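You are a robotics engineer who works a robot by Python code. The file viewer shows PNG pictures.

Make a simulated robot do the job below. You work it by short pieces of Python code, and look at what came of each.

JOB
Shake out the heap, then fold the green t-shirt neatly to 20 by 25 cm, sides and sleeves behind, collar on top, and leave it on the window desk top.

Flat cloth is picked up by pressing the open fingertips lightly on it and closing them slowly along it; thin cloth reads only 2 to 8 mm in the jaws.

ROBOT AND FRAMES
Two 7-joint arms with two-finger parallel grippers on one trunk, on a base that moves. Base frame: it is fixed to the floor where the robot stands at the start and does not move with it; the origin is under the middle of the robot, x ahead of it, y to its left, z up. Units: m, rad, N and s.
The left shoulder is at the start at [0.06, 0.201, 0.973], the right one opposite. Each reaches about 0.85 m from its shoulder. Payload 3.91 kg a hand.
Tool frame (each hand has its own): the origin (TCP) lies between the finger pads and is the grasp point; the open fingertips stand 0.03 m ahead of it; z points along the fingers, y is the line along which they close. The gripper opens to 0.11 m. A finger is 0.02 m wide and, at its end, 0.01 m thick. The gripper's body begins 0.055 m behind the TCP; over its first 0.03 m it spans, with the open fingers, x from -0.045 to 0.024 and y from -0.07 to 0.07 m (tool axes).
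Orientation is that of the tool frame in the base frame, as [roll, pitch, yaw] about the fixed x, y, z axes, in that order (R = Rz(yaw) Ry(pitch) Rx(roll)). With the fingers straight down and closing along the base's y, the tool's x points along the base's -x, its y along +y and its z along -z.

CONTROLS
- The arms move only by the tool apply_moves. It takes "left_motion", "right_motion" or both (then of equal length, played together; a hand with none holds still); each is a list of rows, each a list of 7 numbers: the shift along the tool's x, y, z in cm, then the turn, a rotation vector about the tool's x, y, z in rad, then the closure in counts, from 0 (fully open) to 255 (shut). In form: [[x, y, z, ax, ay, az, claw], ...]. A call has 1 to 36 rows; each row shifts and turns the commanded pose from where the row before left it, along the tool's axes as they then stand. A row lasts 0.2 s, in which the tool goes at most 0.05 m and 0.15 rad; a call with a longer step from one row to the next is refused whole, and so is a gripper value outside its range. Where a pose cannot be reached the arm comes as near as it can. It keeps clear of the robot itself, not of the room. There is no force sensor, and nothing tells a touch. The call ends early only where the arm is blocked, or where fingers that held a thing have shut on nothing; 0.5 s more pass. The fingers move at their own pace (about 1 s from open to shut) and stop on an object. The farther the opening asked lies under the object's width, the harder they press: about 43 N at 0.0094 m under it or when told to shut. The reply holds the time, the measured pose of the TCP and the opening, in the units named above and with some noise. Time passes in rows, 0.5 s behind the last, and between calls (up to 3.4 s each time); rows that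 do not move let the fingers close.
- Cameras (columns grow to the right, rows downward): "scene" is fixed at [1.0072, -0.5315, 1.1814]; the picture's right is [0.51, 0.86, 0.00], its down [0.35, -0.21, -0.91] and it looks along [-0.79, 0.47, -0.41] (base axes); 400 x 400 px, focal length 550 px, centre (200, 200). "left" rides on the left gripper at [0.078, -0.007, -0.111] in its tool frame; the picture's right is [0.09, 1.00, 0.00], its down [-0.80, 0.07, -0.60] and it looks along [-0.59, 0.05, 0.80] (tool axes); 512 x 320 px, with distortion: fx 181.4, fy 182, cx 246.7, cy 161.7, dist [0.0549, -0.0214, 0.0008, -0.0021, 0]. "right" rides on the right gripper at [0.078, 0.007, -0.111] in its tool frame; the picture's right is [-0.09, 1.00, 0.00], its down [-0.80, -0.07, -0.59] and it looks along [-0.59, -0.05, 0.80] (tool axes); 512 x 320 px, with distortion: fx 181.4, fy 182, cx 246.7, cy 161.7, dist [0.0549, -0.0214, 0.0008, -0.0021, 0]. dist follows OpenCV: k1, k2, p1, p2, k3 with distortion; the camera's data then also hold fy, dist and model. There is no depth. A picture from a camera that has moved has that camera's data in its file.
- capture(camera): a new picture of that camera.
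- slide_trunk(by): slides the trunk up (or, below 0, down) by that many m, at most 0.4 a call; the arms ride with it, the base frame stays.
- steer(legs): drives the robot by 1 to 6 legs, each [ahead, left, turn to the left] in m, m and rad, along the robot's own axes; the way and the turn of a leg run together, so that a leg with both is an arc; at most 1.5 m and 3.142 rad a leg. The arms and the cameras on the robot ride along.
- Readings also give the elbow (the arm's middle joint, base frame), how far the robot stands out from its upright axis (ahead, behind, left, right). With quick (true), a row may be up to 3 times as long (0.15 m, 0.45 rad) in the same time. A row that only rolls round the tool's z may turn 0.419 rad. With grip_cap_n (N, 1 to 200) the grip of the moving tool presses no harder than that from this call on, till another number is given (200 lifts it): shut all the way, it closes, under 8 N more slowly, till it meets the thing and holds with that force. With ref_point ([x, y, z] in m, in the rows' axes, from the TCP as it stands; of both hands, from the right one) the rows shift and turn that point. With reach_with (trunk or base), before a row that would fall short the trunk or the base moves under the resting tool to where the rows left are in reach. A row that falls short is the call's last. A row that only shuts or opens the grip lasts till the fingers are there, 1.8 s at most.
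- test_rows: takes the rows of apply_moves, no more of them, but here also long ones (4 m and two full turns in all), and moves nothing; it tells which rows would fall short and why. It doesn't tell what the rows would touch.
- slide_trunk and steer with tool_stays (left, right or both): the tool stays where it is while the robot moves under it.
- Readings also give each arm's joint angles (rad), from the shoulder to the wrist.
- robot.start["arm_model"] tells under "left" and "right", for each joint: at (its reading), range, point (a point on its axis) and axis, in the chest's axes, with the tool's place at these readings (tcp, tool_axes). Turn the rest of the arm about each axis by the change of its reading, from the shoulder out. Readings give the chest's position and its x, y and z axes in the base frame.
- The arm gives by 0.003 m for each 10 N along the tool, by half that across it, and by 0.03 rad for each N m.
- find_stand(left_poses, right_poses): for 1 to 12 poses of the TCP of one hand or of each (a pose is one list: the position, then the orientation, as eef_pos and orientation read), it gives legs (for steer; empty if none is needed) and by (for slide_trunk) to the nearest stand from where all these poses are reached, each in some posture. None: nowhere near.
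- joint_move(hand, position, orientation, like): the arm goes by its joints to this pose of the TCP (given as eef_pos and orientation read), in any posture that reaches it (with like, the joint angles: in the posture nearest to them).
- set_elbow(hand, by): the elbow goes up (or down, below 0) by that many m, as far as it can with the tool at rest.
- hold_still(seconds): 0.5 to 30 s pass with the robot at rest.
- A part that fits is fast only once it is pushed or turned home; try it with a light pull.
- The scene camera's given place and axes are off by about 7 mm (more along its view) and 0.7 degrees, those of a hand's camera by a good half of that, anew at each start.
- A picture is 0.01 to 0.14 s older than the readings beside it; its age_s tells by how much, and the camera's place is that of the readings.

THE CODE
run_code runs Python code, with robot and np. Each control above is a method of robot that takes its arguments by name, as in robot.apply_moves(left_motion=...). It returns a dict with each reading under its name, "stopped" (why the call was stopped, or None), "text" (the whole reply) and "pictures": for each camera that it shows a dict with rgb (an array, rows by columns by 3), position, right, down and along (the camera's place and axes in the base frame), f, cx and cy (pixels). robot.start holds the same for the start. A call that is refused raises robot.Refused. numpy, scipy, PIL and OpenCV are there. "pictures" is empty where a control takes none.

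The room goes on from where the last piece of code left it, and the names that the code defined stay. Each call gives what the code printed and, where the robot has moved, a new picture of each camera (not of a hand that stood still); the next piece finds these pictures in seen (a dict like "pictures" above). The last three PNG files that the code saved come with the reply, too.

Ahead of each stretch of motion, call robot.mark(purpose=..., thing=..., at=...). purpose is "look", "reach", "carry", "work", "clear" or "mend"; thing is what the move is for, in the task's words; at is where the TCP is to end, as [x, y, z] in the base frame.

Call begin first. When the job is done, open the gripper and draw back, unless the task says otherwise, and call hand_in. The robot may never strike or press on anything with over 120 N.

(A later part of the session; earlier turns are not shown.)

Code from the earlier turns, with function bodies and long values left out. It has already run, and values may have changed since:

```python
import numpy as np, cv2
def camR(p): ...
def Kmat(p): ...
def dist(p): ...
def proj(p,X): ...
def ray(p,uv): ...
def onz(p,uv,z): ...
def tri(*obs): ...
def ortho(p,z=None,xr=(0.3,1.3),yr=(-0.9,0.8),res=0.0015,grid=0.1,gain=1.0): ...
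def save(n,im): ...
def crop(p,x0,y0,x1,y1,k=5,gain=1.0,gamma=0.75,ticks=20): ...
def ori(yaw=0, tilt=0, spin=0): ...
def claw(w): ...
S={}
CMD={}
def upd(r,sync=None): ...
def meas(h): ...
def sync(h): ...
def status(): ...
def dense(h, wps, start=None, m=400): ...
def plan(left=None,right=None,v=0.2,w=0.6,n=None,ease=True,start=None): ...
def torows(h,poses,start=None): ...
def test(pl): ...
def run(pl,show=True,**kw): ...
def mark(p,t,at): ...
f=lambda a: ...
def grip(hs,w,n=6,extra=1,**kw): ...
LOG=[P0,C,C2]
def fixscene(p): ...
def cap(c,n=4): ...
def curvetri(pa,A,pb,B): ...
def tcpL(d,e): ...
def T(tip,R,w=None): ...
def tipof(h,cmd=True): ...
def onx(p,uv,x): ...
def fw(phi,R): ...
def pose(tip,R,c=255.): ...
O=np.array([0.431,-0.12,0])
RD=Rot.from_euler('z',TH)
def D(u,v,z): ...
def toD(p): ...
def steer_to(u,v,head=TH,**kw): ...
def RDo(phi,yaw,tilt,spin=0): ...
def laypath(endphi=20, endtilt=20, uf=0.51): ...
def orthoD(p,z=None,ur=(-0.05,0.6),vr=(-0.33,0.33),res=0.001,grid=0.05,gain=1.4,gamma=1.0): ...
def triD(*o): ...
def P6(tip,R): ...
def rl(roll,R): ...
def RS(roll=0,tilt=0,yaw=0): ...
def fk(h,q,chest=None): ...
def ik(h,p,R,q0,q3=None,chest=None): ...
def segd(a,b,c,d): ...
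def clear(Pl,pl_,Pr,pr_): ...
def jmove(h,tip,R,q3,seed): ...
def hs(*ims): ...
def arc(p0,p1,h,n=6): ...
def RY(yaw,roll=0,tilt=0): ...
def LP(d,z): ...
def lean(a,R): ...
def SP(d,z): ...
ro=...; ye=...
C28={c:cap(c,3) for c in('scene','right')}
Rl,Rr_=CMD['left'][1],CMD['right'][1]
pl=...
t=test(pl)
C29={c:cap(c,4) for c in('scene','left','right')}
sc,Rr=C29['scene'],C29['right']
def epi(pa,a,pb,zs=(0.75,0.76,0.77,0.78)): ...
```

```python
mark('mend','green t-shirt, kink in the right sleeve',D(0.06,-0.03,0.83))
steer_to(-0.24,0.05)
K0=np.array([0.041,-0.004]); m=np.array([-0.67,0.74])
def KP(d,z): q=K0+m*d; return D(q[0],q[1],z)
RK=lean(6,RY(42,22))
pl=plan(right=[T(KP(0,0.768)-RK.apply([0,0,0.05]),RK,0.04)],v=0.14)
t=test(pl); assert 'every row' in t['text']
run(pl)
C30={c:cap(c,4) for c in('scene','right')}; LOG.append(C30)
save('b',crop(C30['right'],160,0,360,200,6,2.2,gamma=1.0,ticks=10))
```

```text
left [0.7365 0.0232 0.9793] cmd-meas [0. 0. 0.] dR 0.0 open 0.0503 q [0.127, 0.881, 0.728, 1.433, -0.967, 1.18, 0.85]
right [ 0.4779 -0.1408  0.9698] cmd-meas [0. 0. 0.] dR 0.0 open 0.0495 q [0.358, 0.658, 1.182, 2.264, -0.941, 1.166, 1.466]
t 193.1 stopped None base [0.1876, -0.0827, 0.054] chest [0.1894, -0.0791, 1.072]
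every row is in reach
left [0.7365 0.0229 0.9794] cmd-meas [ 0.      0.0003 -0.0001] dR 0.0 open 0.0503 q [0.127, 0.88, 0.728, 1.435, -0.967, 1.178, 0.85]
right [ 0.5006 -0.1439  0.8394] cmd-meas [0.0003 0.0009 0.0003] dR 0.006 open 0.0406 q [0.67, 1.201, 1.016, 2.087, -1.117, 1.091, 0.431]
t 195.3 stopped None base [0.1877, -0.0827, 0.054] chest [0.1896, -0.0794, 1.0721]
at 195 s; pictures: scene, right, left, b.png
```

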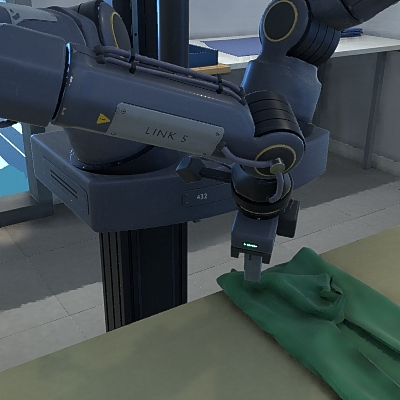

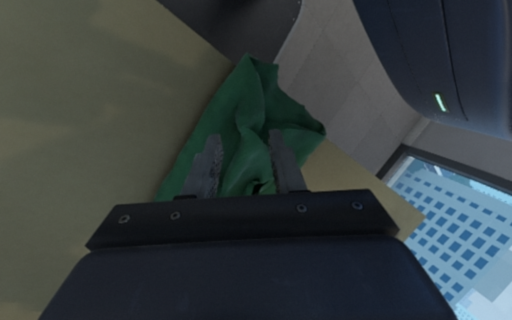

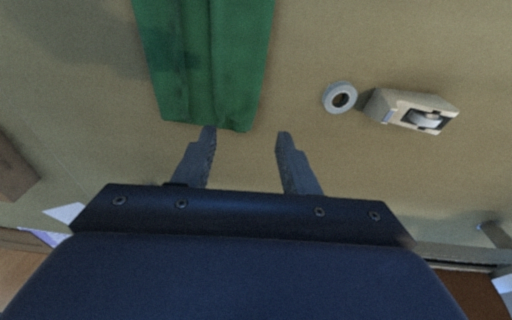

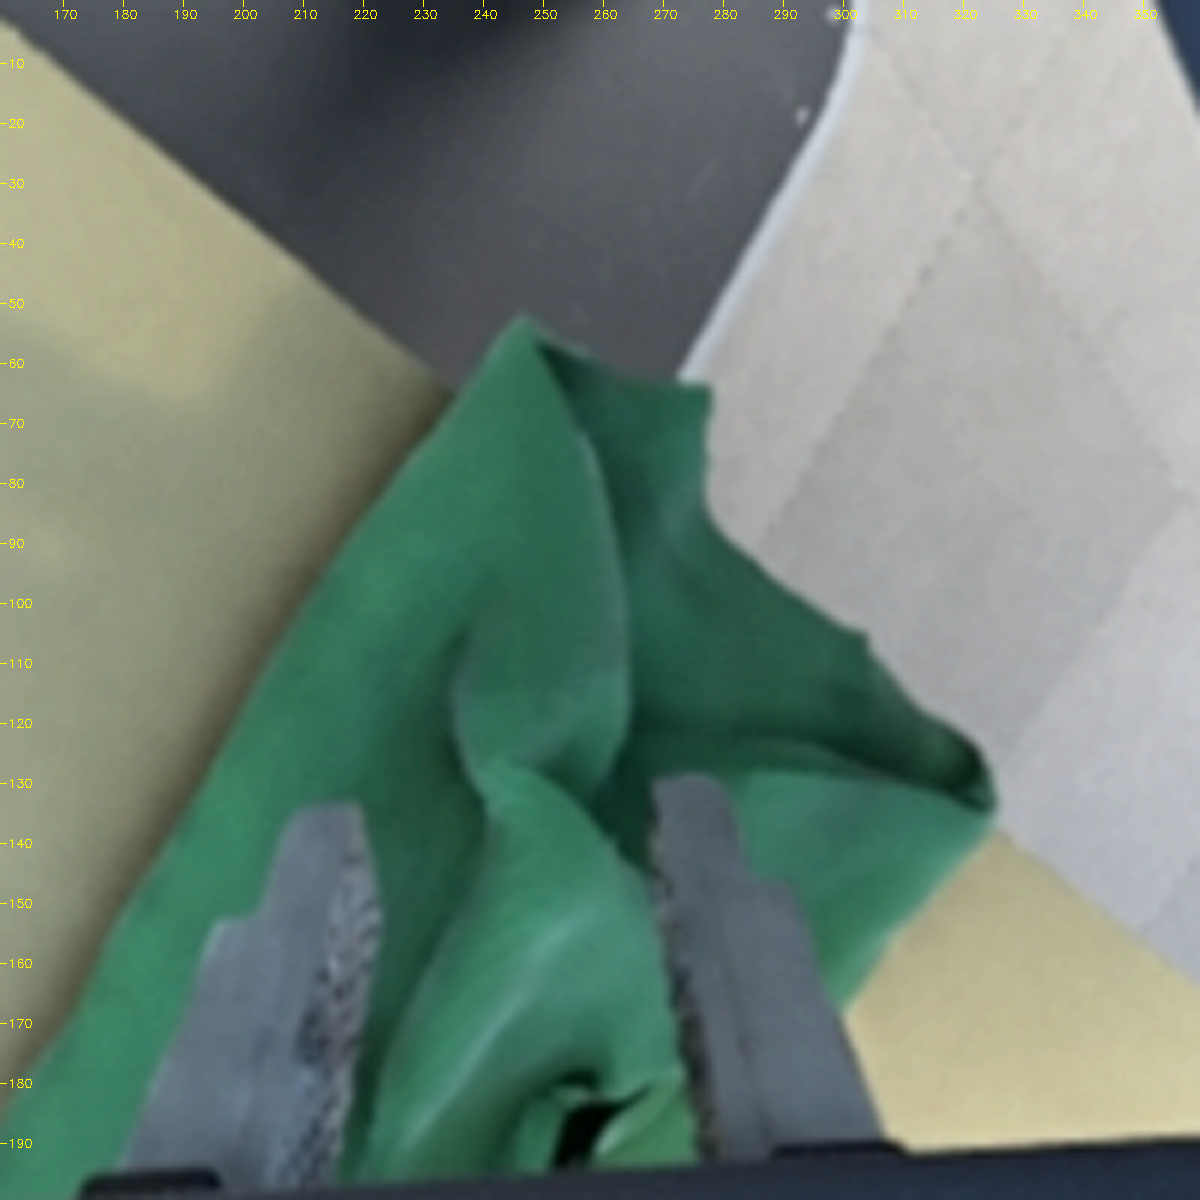

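```python
A,B=C29['right'],C30['right']
print('kink',triD((A,(252,60)),(B,(241,128))))
print('corner',triD((A,(230.5,2)),(B,(247,53))))
print('R neck',triD((C29['scene'],(232,268)),(B,(278,63.5))))
print('L neck',[toD(onz(B,(303,105),z)) for z in(0.735,0.745)],triD((C29['scene'],(274,264)),(B,(303,105))))
print('L corner',triD((C29['scene'],(304,247)),(B,(324,133))))
def curvetriD(pa,A_,pb,B_):
    B_=np.array(B_,float); t=np.linspace(0,len(B_)-1,150); Bd=np.stack([np.interp(t,range(len(B_)),B_[:,j]) for j in(0,1)],1)
    for a in A_:
        best=min((tri((pa,a),(pb,b))+(b,) for b in Bd),key=lambda r:np.abs(r[1]).sum()); print(a,toD(best[0]),best[2].round(0),np.abs(best[1]).sum().round(1))
print('flap top edge'); curvetriD(A,[(250,13),(262,30),(274,41),(281,55)],B,[(250,58),(259,78),(264,105),(263,122),(258,135)])
print('sleeve upper edge'); curvetriD(C29['scene'],[(268,273),(290,275),(310,276),(325,273)],A,[(254,58),(270,59),(297,60),(322,71)])
print('ridge'); curvetriD(C29['scene'],[(280,278),(295,290),(308,302),(318,307)],A,[(258,66),(263,80),(267,100),(273,118),(282,125)])
```

```text
kink (array([ 0.0548, -0.0096,  0.7795]), [array([0.1, 0.6]), array([ 0.2, -0.7])])
corner (array([-0.0107, -0.033 ,  0.7564]), [array([0.3, 0.6]), array([ 0.1, -0.8])])
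R neck (array([-0.0254,  0.0043,  0.7532]), [array([ 0.8, -0.3]), array([-0.6, -1.1])])
L neck [array([-0.0156,  0.0877,  0.735 ]), array([-0.0127,  0.0786,  0.745 ])] (array([-0.0133,  0.0782,  0.7432]), [array([ 0.7, -0.7]), array([-0.8, -0.8])])
L corner (array([0.0031, 0.1234, 0.7668]), [array([ 0.1, -0.1]), array([-0.2, -0.1])])
flap top edge
(250, 13) [ 0.0019 -0.0084  0.7595] [259.  79.] 0.0
(262, 30) [0.0213 0.0066 0.7697] [264. 105.] 0.2
(274, 41) [0.0358 0.0243 0.7588] [263. 121.] 0.0
(281, 55) [0.055  0.0365 0.7484] [258. 135.] 1.3
sleeve upper edge
(268, 273) [0.0532 0.0065 0.7825] [263.  59.] 0.0
(290, 275) [0.0595 0.0426 0.7704] [287.  60.] 0.3
(310, 276) [0.0691 0.0731 0.7634] [306.  64.] 0.3
(325, 273) [0.0786 0.0939 0.7665] [319.  70.] 0.3
ridge
(280, 278) [0.0799 0.0048 0.7886] [263.  80.] 0.2
(295, 290) [0.1051 0.0096 0.7814] [266.  95.] 0.2
(308, 302) [0.1254 0.0147 0.772 ] [269. 106.] 0.2
(318, 307) [0.1399 0.019  0.7709] [271. 113.] 0.1
at 195 s; pictures: none, as the robot has not moved
```

```python
RG=RD*ori(75,8)
print(toD(O+RG.apply([0,1,0])))
mark('mend','green t-shirt, corner of the right sleeve',D(0.077,0.076,0.787))
pl=plan(right=[T(D(0.07,0.04,0.815),RD*ori(62,10),0.038),T(D(0.078,0.075,0.795),RG,0.036)],v=0.1)
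t=test(pl); assert 'every row' in t['text']
run(pl)
C31={c:cap(c,3) for c in('scene','right')}; LOG.append(C31)
save('b',crop(C31['right'],160,20,360,200,6,2.2,gamma=1.0,ticks=10))
print(triD((C31['right'],(246,120)),(C29['right'],(322,71))))
```

```text
[-0.9659  0.2588 -0.    ]
every row is in reach
left [0.7364 0.0233 0.9794] cmd-meas [ 0.0001 -0.0001 -0.0001] dR 0.0 open 0.0503 q [0.127, 0.88, 0.728, 1.435, -0.967, 1.18, 0.85]
right [ 0.504  -0.0453  0.824 ] cmd-meas [ 0.0005 -0.0002  0.0007] dR 0.004 open 0.0374 q [0.173, 1.262, 0.887, 2.126, -1.618, 1.052, 0.538]
t 197.5 stopped None base [0.1877, -0.0827, 0.054] chest [0.1896, -0.0788, 1.0715]
(array([0.1008, 0.1335, 0.665 ]), [array([-1.1,  0.6]), array([-0. , -1.1])])
at 197 s; pictures: scene, right, b.png
```

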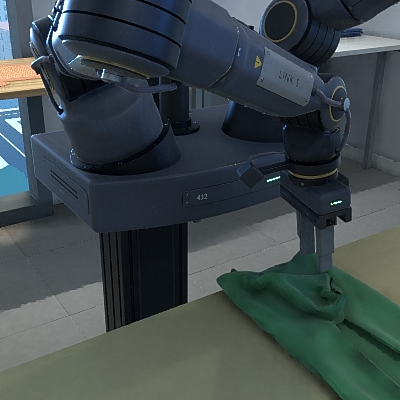

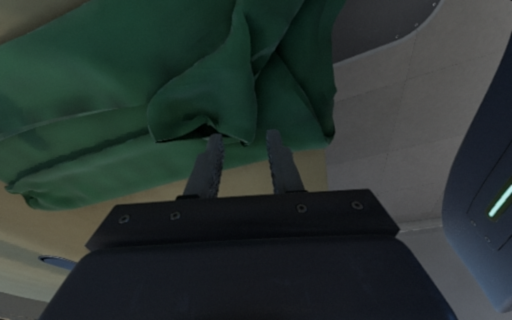

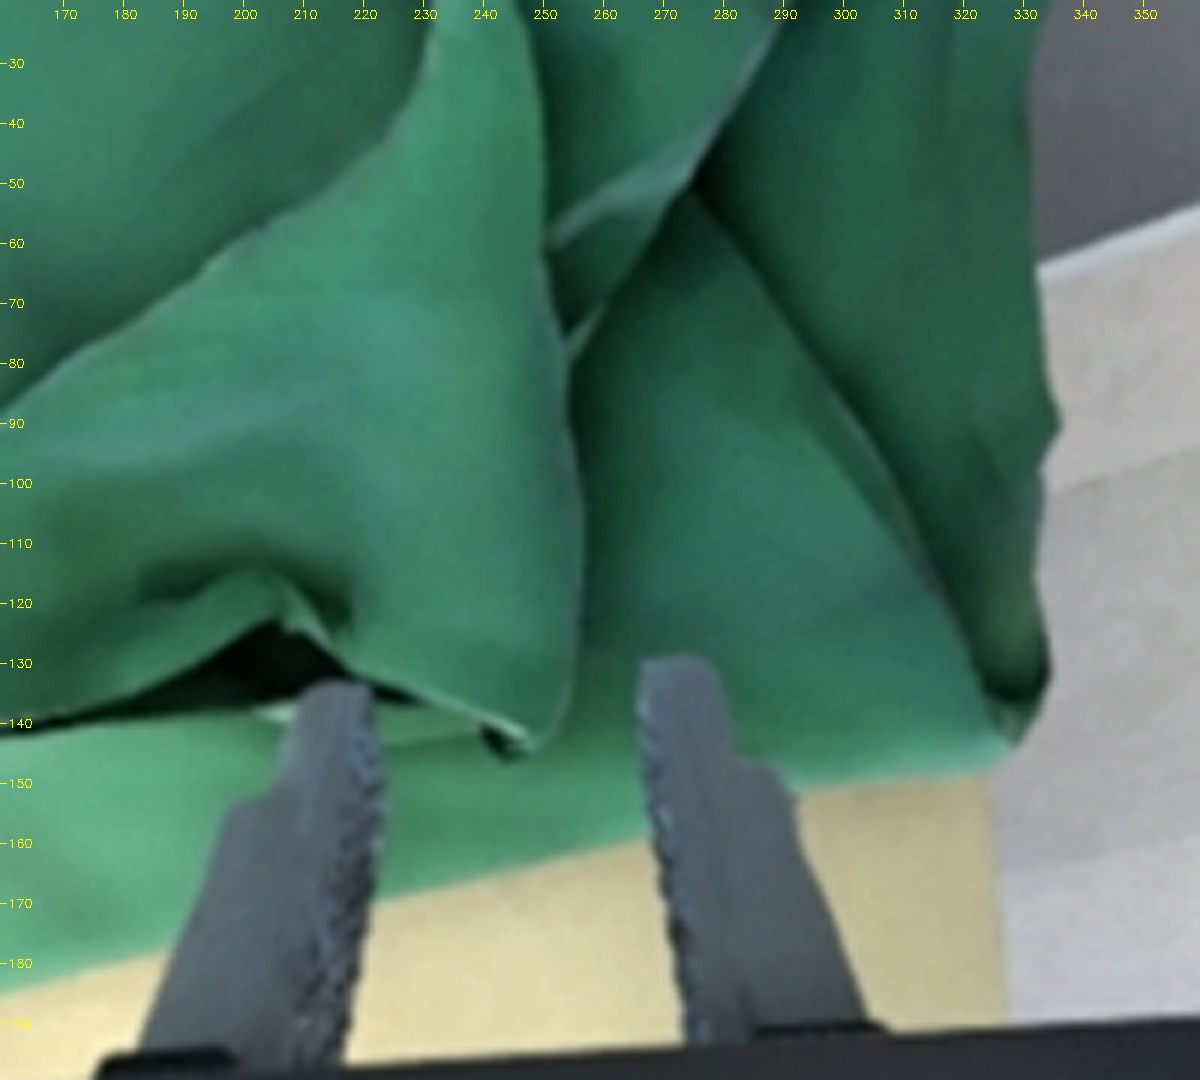

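```python
print(triD((C31['right'],(248,144)),(C29['right'],(322,73)),(C29['scene'],(327,274))))
for z in(0.755,0.762,0.77): print(z,toD(onz(C31['right'],(256,118),z)),toD(onz(C31['right'],(248,144),z)))
```

```text
(array([0.0835, 0.0972, 0.769 ]), [array([ 0.8, -3.7]), array([-0.4,  0.4]), array([ 2.4, -1.7])])
0.755 [0.0699 0.0824 0.755 ] [0.0895 0.1124 0.755 ]
0.762 [0.069  0.0783 0.762 ] [0.0877 0.1071 0.762 ]
0.77 [0.0679 0.0736 0.77  ] [0.0857 0.101  0.77  ]
at 197 s; pictures: none, as the robot has not moved
```

```python
pl=plan(right=[T(D(0.079,0.073,0.7555),RG,0.036)],v=0.06); run(pl,show=False)
pl=plan(right=[T(D(0.086,0.071,0.7555),RG,0.0)],n=6,ease=False); pl['right'].append(pl['right'][-1]); run(pl)
assert S['right_opening']>0.0012
pl=plan(right=[T(D(0.084,0.072,0.79),RD*ori(76,0)),T(D(0.08,0.052,0.848),RD*ori(78,-15))],v=0.07,w=0.4)
t=test(pl); assert 'every row' in t['text']
mark('mend','green t-shirt, lift the right sleeve taut',pl['right'][-1][0])
run(pl)
C32={c:cap(c,3) for c in('scene','right')}
save('a',crop(C32['scene'],205,190,400,385,6,1.7,gamma=1.0,ticks=10))
save('b',crop(C32['right'],130,0,380,200,5,2.0,gamma=1.0,ticks=10))
```

```text
left [0.7364 0.0234 0.9794] cmd-meas [ 0.0001 -0.0002 -0.0001] dR 0.001 open 0.0503 q [0.127, 0.88, 0.728, 1.435, -0.967, 1.18, 0.85]
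right [ 0.513  -0.049   0.7851] cmd-meas [-0.0003 -0.0001  0.0001] dR 0.005 open 0.0027 q [0.197, 1.339, 0.801, 2.082, -1.723, 1.009, 0.531]
t 200.5 stopped None base [0.1877, -0.0827, 0.054] chest [0.1896, -0.0788, 1.0715]
every row is in reach
left [0.7364 0.0236 0.9794] cmd-meas [ 0.0001 -0.0004 -0.0001] dR 0.001 open 0.0503 q [0.127, 0.88, 0.728, 1.435, -0.969, 1.178, 0.85]
right [ 0.5094 -0.0562  0.8773] cmd-meas [ 0.0003 -0.0004 -0.0003] dR 0.005 open 0.0027 q [-0.038, 1.218, 0.925, 1.915, -1.232, 1.457, 0.353]
t 202.6 stopped None base [0.1877, -0.0827, 0.054] chest [0.1896, -0.0786, 1.0724]
at 203 s; pictures: scene, right, a.png, b.png
```

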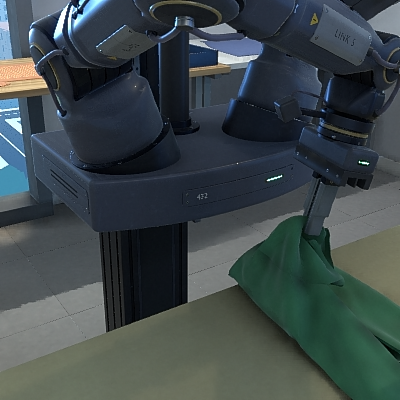

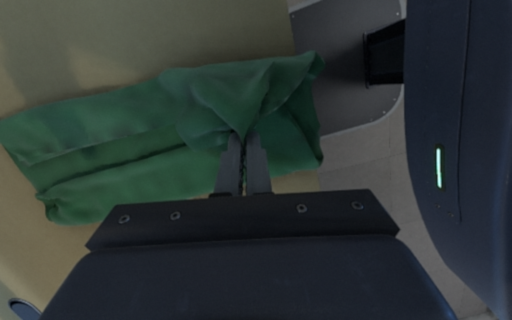

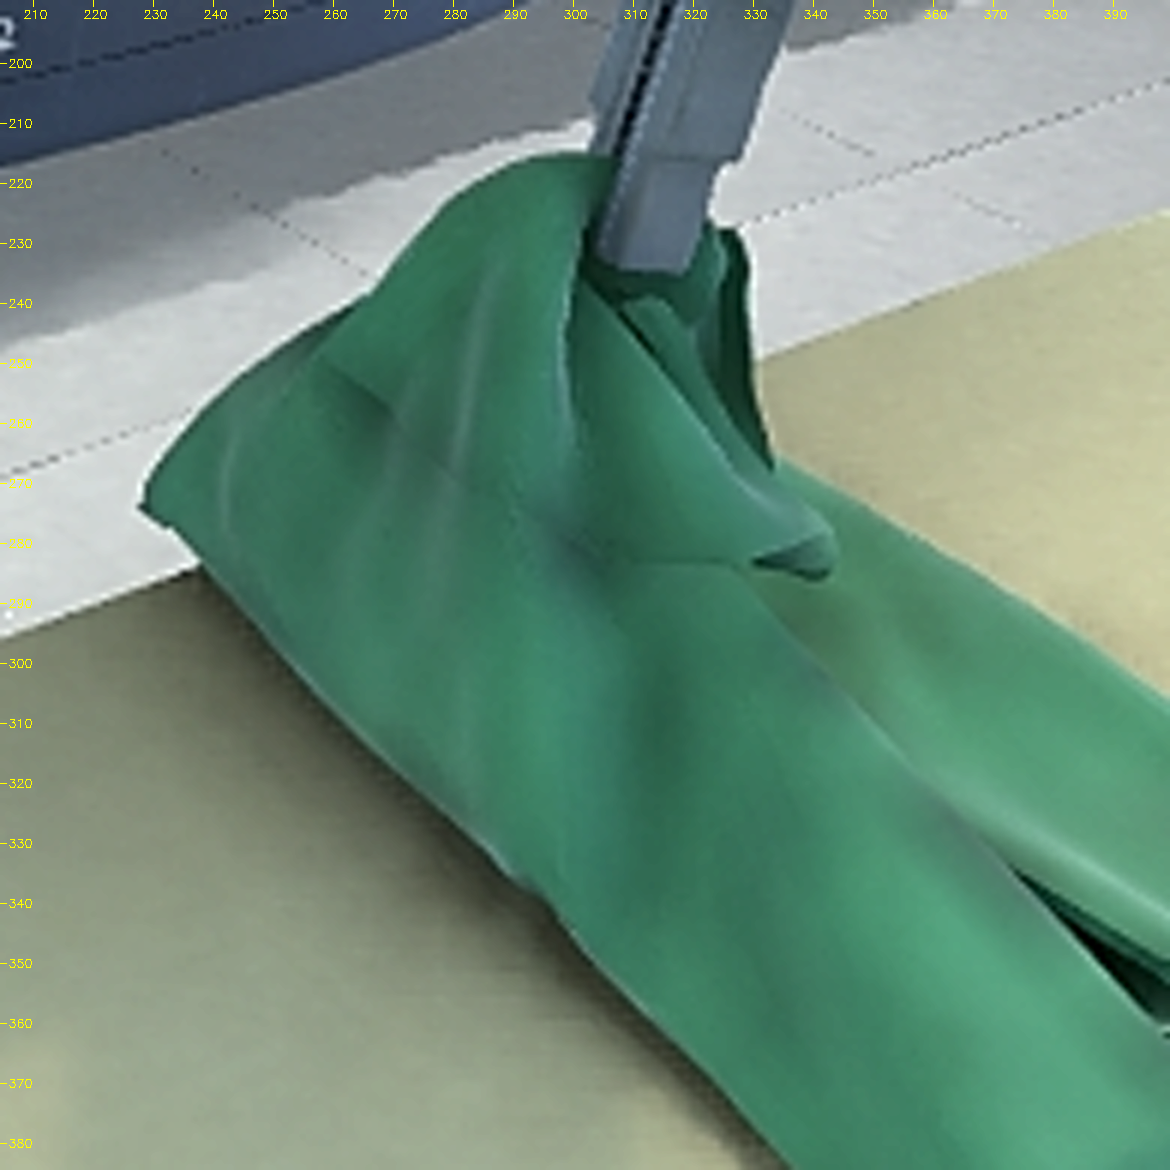

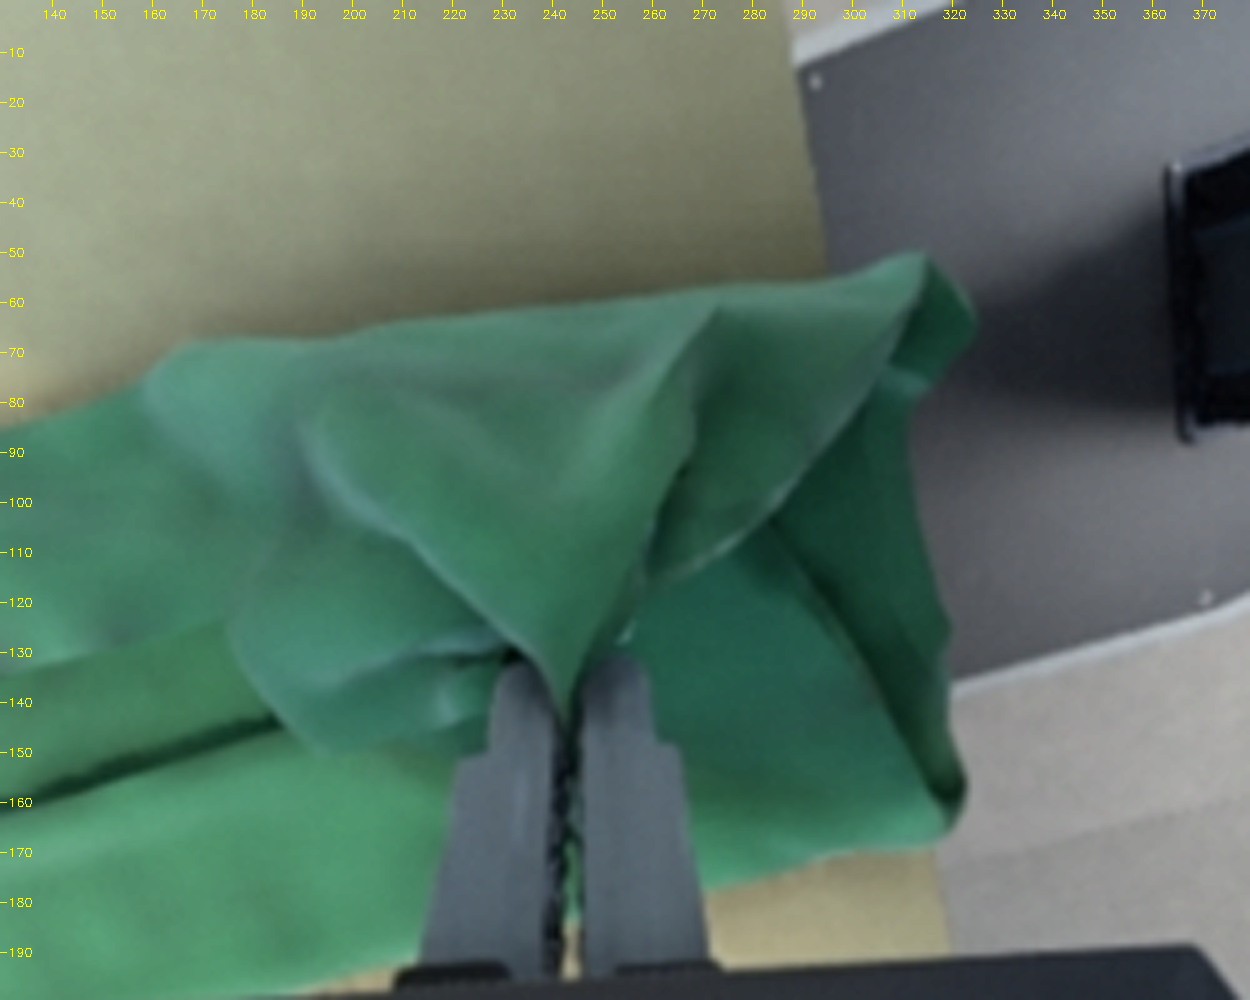

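```python
pl=plan(right=[T(D(0.08,0.0,0.855),RD*ori(80,-2)),T(D(0.08,-0.062,0.845),RD*ori(84,12))],v=0.07,w=0.4)
t=test(pl); assert 'every row' in t['text']
mark('mend','green t-shirt, set the right fold back on its line',pl['right'][-1][0])
run(pl)
C32={c:cap(c,3) for c in('scene','right')}
save('a',crop(C32['scene'],170,190,400,400,5,1.7,gamma=1.0,ticks=10))
save('b',orthoD(C32['right'],z=0.745,gain=1.9,vr=(-0.15,0.2),ur=(-0.06,0.5),res=0.0006))
```

```text
every row is in reach
left [0.7365 0.0229 0.9795] cmd-meas [ 0.      0.0003 -0.0002] dR 0.0 open 0.0503 q [0.127, 0.88, 0.728, 1.433, -0.967, 1.182, 0.848]
right [ 0.5136 -0.1842  0.8743] cmd-meas [-0.0001 -0.0002  0.    ] dR 0.004 open 0.0027 q [0.777, 0.972, 1.14, 2.335, -1.421, 1.014, -0.08]
t 205.4 stopped None base [0.1877, -0.0827, 0.054] chest [0.1894, -0.0794, 1.0713]
at 205 s; pictures: scene, right, a.png, b.png
```

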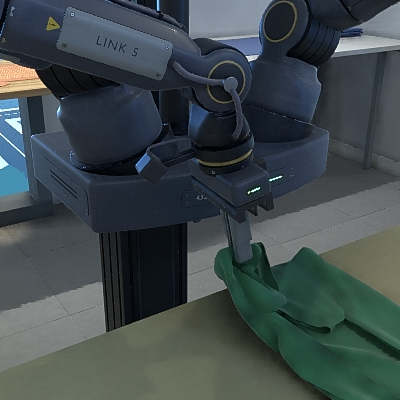

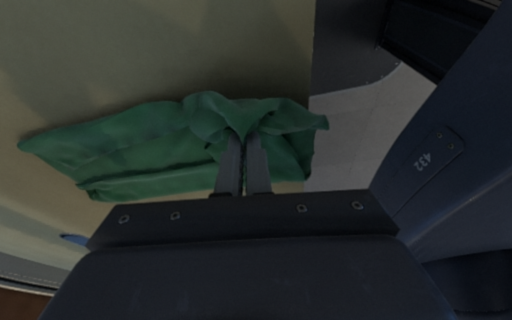

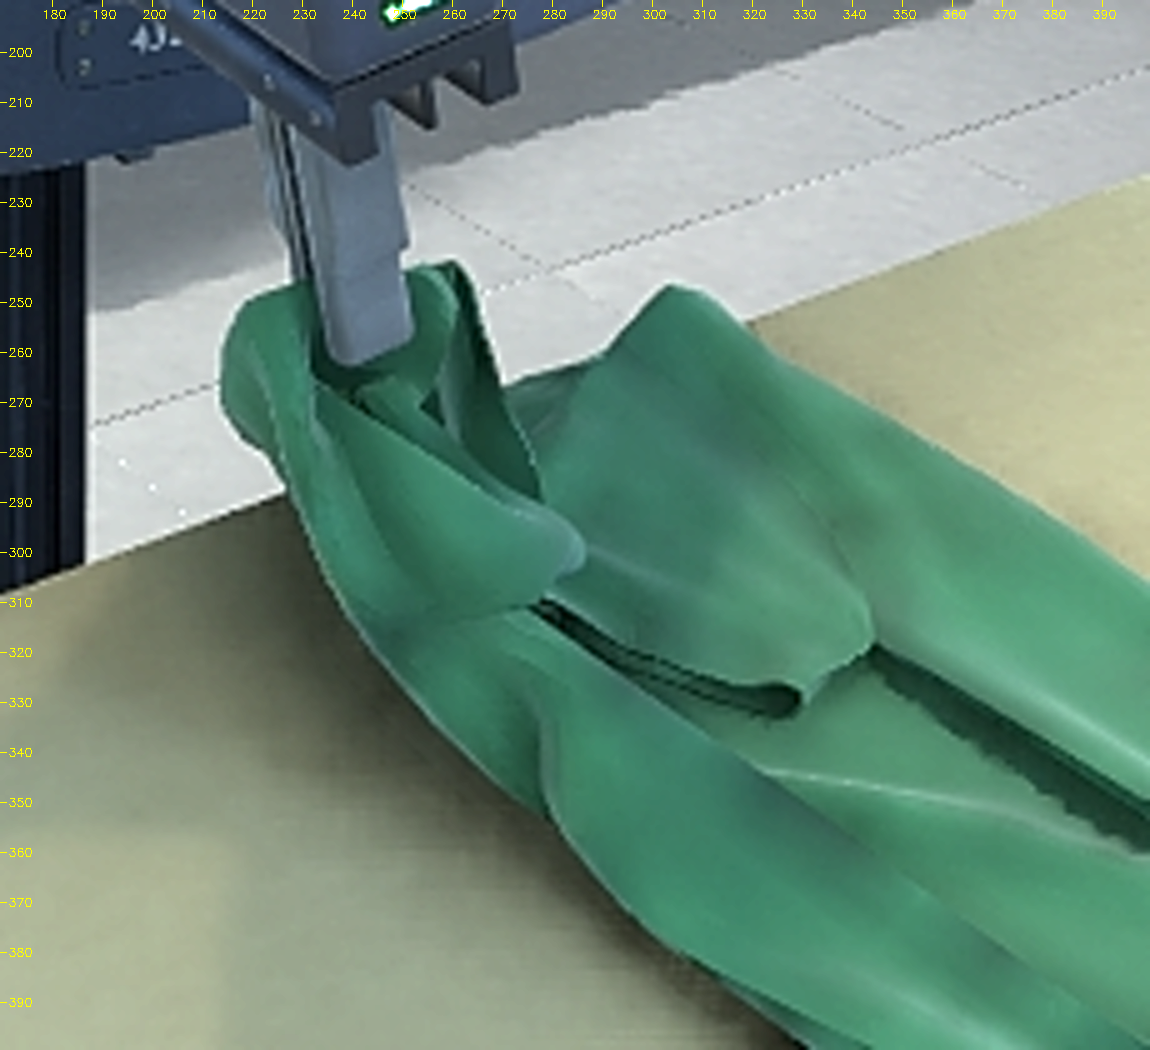

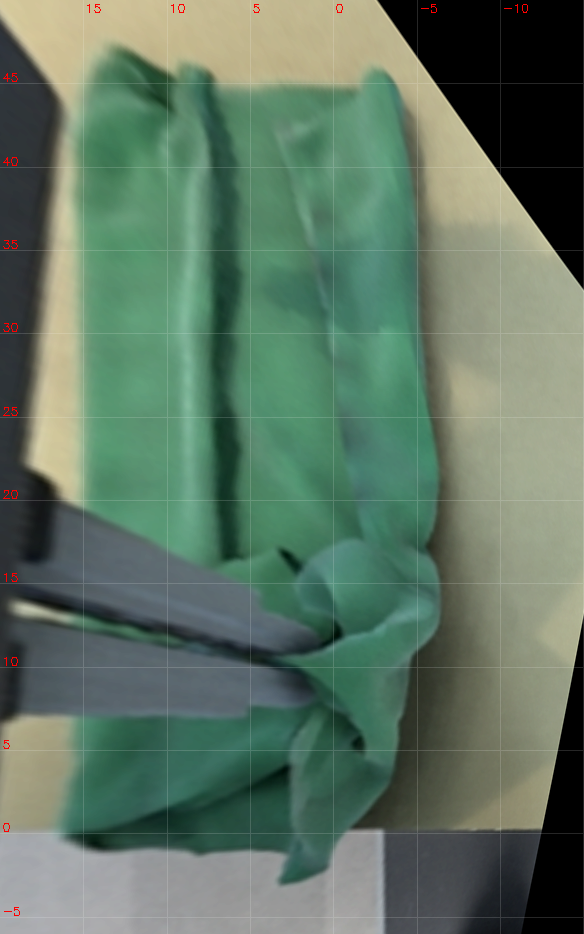

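```python
pl=plan(right=[T(D(0.1,-0.066,0.822),RD*ori(86,12)),T(D(0.106,-0.02,0.825),RD*ori(84,0)),T(D(0.106,0.025,0.80),RD*ori(80,-14)),T(D(0.104,0.048,0.768),RD*ori(78,-22))],v=0.07,w=0.4)
t=test(pl); assert 'every row' in t['text']
mark('mend','green t-shirt, lay the right sleeve across the back',pl['right'][-1][0])
run(pl)
C33={c:cap(c,3) for c in('scene','right')}
save('a',crop(C33['scene'],190,220,400,400,6,1.7,gamma=1.0,ticks=10))
save('b',orthoD(C33['right'],z=0.75,gain=1.9,vr=(-0.15,0.2),ur=(-0.06,0.5),res=0.0006))
```

```text
every row is in reach
left [0.7364 0.0237 0.9794] cmd-meas [ 0.0001 -0.0005 -0.0001] dR 0.001 open 0.0503 q [0.127, 0.88, 0.728, 1.435, -0.967, 1.18, 0.85]
right [ 0.5347 -0.0557  0.7951] cmd-meas [-0.0003 -0.0004  0.0007] dR 0.002 open 0.0027 q [-0.072, 1.421, 0.763, 1.731, -1.349, 1.468, 0.293]
t 209.2 stopped None base [0.1877, -0.0827, 0.054] chest [0.1897, -0.0785, 1.0718]
at 209 s; pictures: scene, right, a.png, b.png
```

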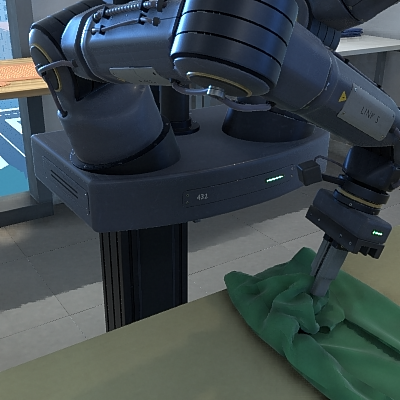

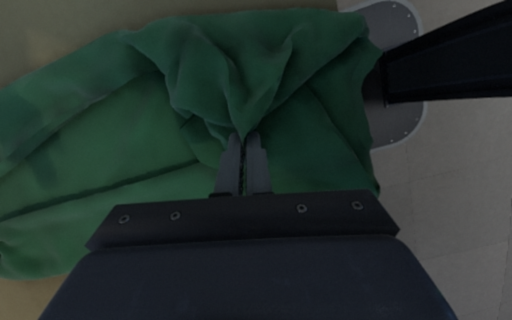

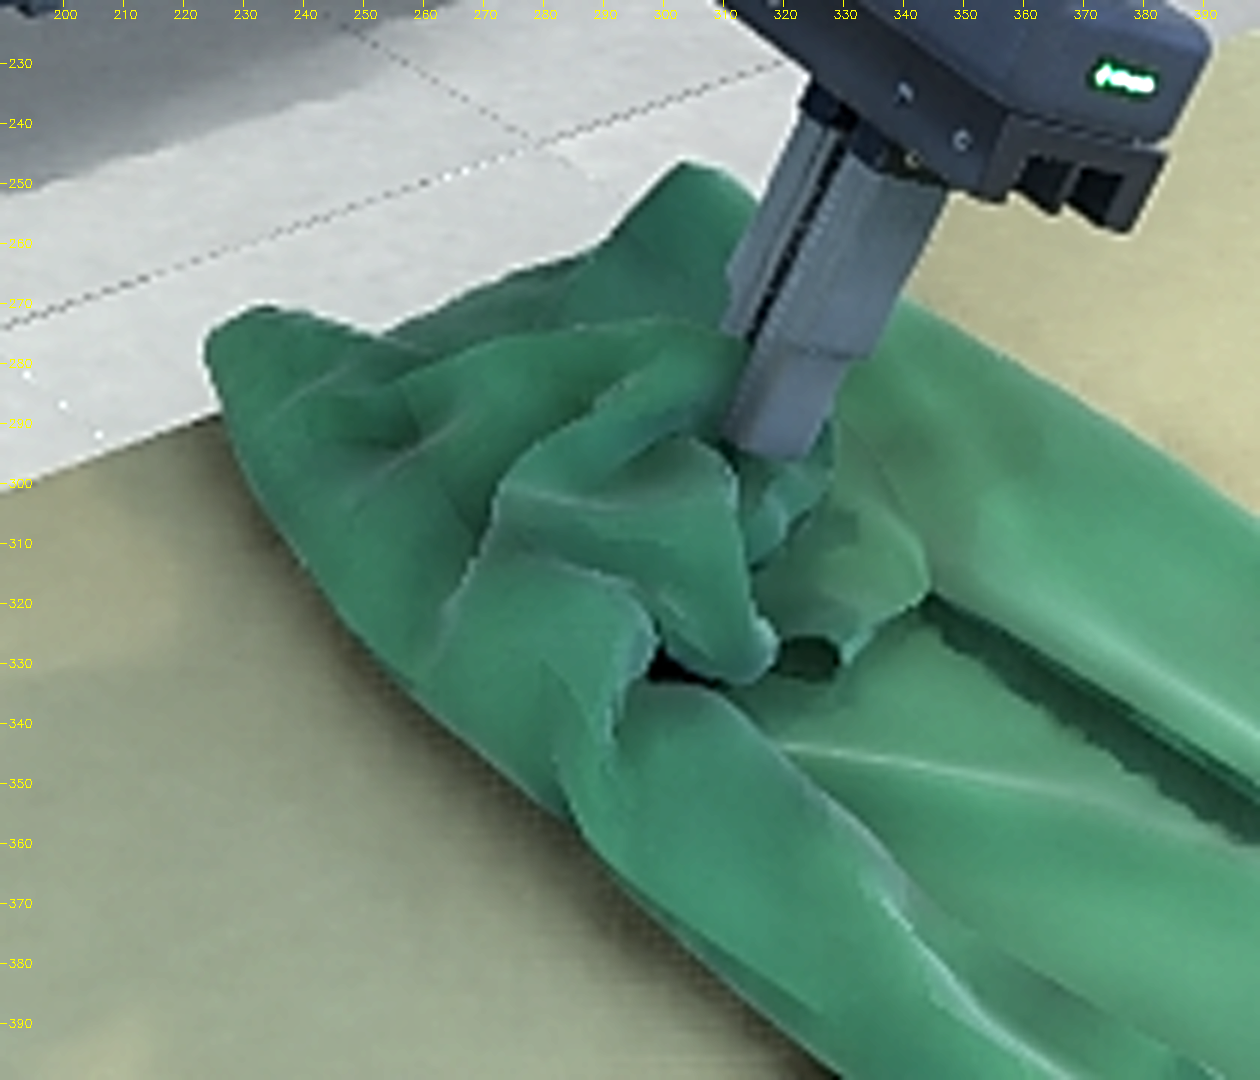

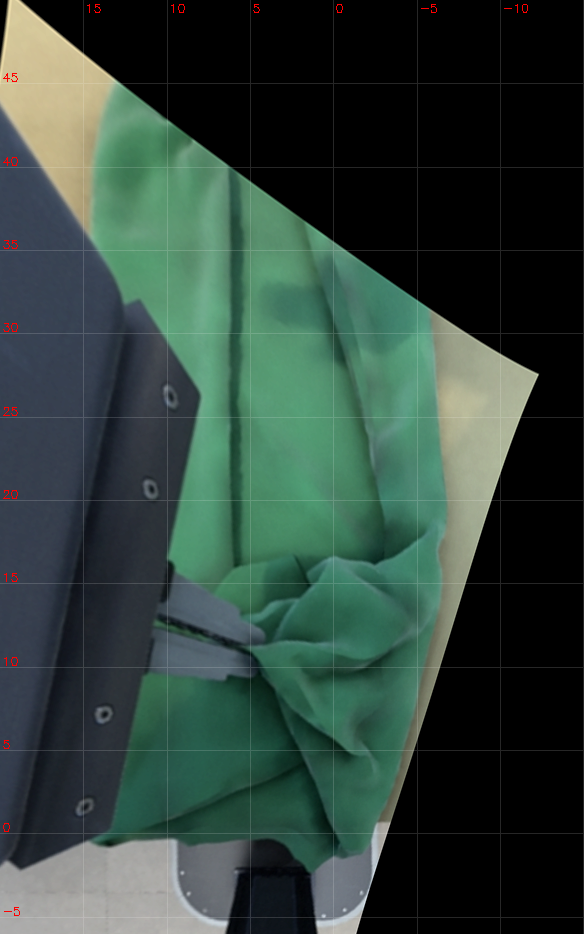

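```python
pl=plan(right=[T(D(0.098,0.025,0.82),RD*ori(80,-12)),T(D(0.096,-0.06,0.838),RD*ori(88,8)),T(D(0.098,-0.135,0.805),RD*ori(96,25)),T(D(0.098,-0.172,0.768),RD*ori(102,36))],v=0.09,w=0.45)
t=test(pl); assert 'every row' in t['text']
mark('mend','green t-shirt, open the right sleeve out again',pl['right'][-1][0])
run(pl)
C34={c:cap(c,3) for c in('scene','right')}
save('a',crop(C34['scene'],110,220,400,400,4,1.7,gamma=1.0,ticks=10))
save('b',orthoD(C34['right'],z=0.75,gain=1.9,vr=(-0.25,0.2),ur=(-0.06,0.5),res=0.0007))
```

```text
every row is in reach
left [0.7364 0.0225 0.9794] cmd-meas [ 0.0001  0.0007 -0.0001] dR 0.0 open 0.0503 q [0.127, 0.881, 0.728, 1.433, -0.969, 1.178, 0.85]
right [ 0.5417 -0.3044  0.7919] cmd-meas [-0.0002  0.0002  0.0004] dR 0.007 open 0.0027 q [1.382, 1.295, 1.157, 1.965, -1.131, 1.087, -1.41]
t 213.5 stopped None base [0.1877, -0.0827, 0.054] chest [0.1892, -0.0798, 1.0725]
at 214 s; pictures: scene, right, a.png, b.png
```

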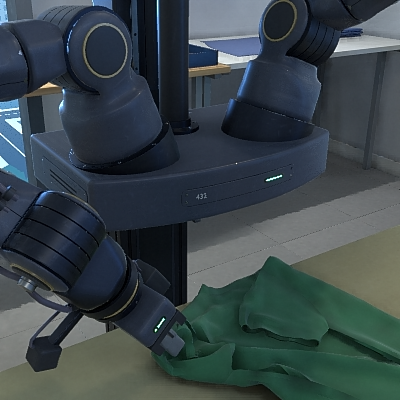

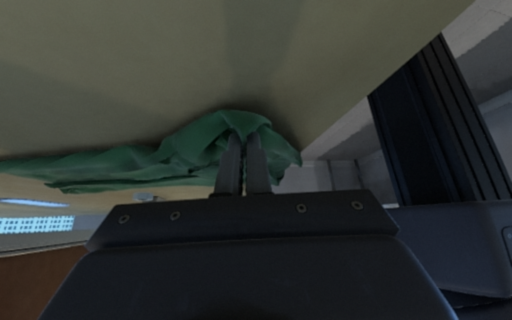

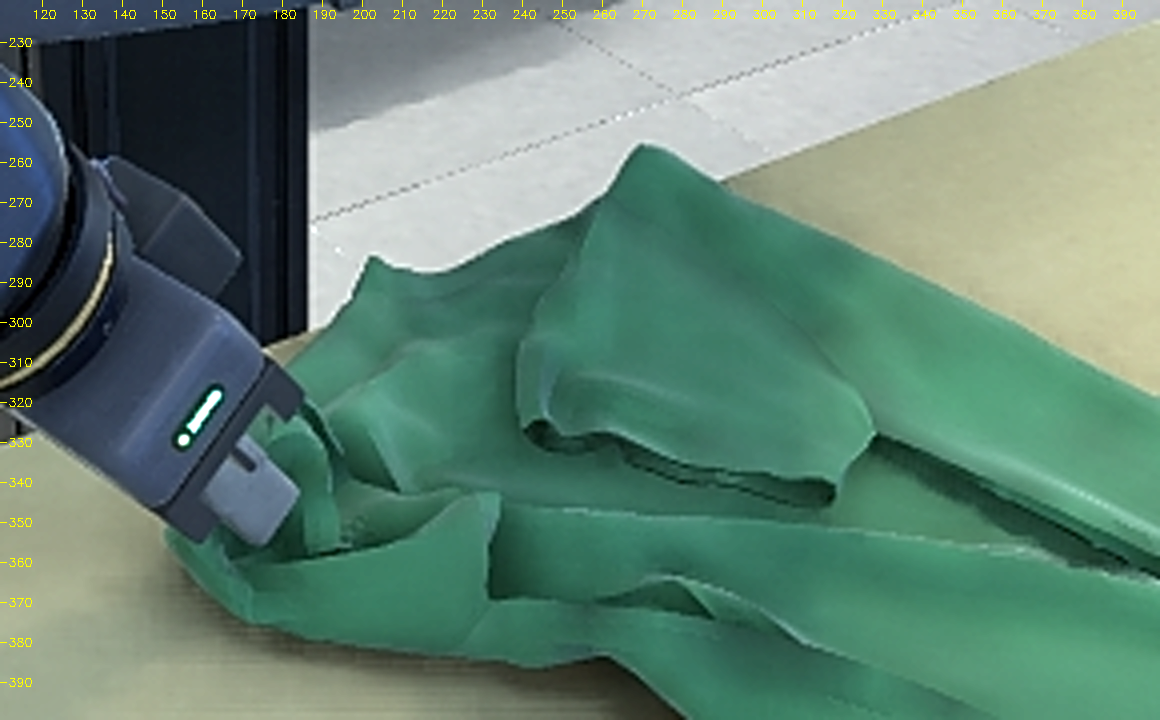

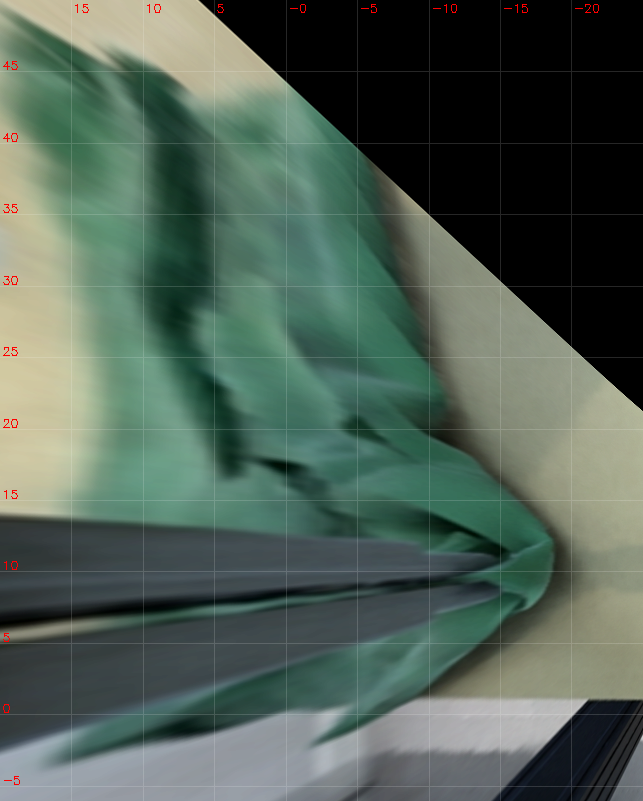

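```python
mark('clear','green t-shirt, right sleeve',D(0.08,-0.16,0.93))
Rr_=CMD['right'][1]
pl=plan(right=[T(D(0.098,-0.172,0.77),Rr_,0.028)],n=3,ease=False); run(pl,show=False)
pl=plan(right=[T(D(0.098,-0.2,0.805),Rr_,0.03),T(D(0.09,-0.17,0.91),RD*ori(75,10),0.06)],v=0.1)
t=test(pl); assert 'every row' in t['text']
run(pl)
C35={c:cap(c,4) for c in('scene','right','left')}; LOG.append(C35)
save('a',crop(C35['scene'],130,240,400,400,5,1.7,gamma=1.0,ticks=10))
save('b',hs(orthoD(C35['left'],z=0.75,gain=1.7,vr=(-0.25,0.2),ur=(-0.06,0.5),res=0.0007),orthoD(C35['right'],z=0.75,gain=1.9,vr=(-0.25,0.2),ur=(-0.06,0.5),res=0.0007)))
save('c',crop(C35['right'],140,40,340,200,6,2.0,gamma=1.0,ticks=10))
```

```text
every row is in reach
left [0.7364 0.0227 0.9794] cmd-meas [ 0.0001  0.0005 -0.0001] dR 0.0 open 0.0503 q [0.127, 0.881, 0.728, 1.433, -0.967, 1.18, 0.848]
right [ 0.5278 -0.2905  0.9395] cmd-meas [-0.     -0.0002  0.    ] dR 0.004 open 0.0608 q [1.257, 0.653, 1.421, 2.272, -1.026, 1.04, -0.513]
t 222.7 stopped None base [0.1877, -0.0827, 0.054] chest [0.1891, -0.0796, 1.0719]
at 223 s; pictures: scene, right, a.png, b.png, c.png
```

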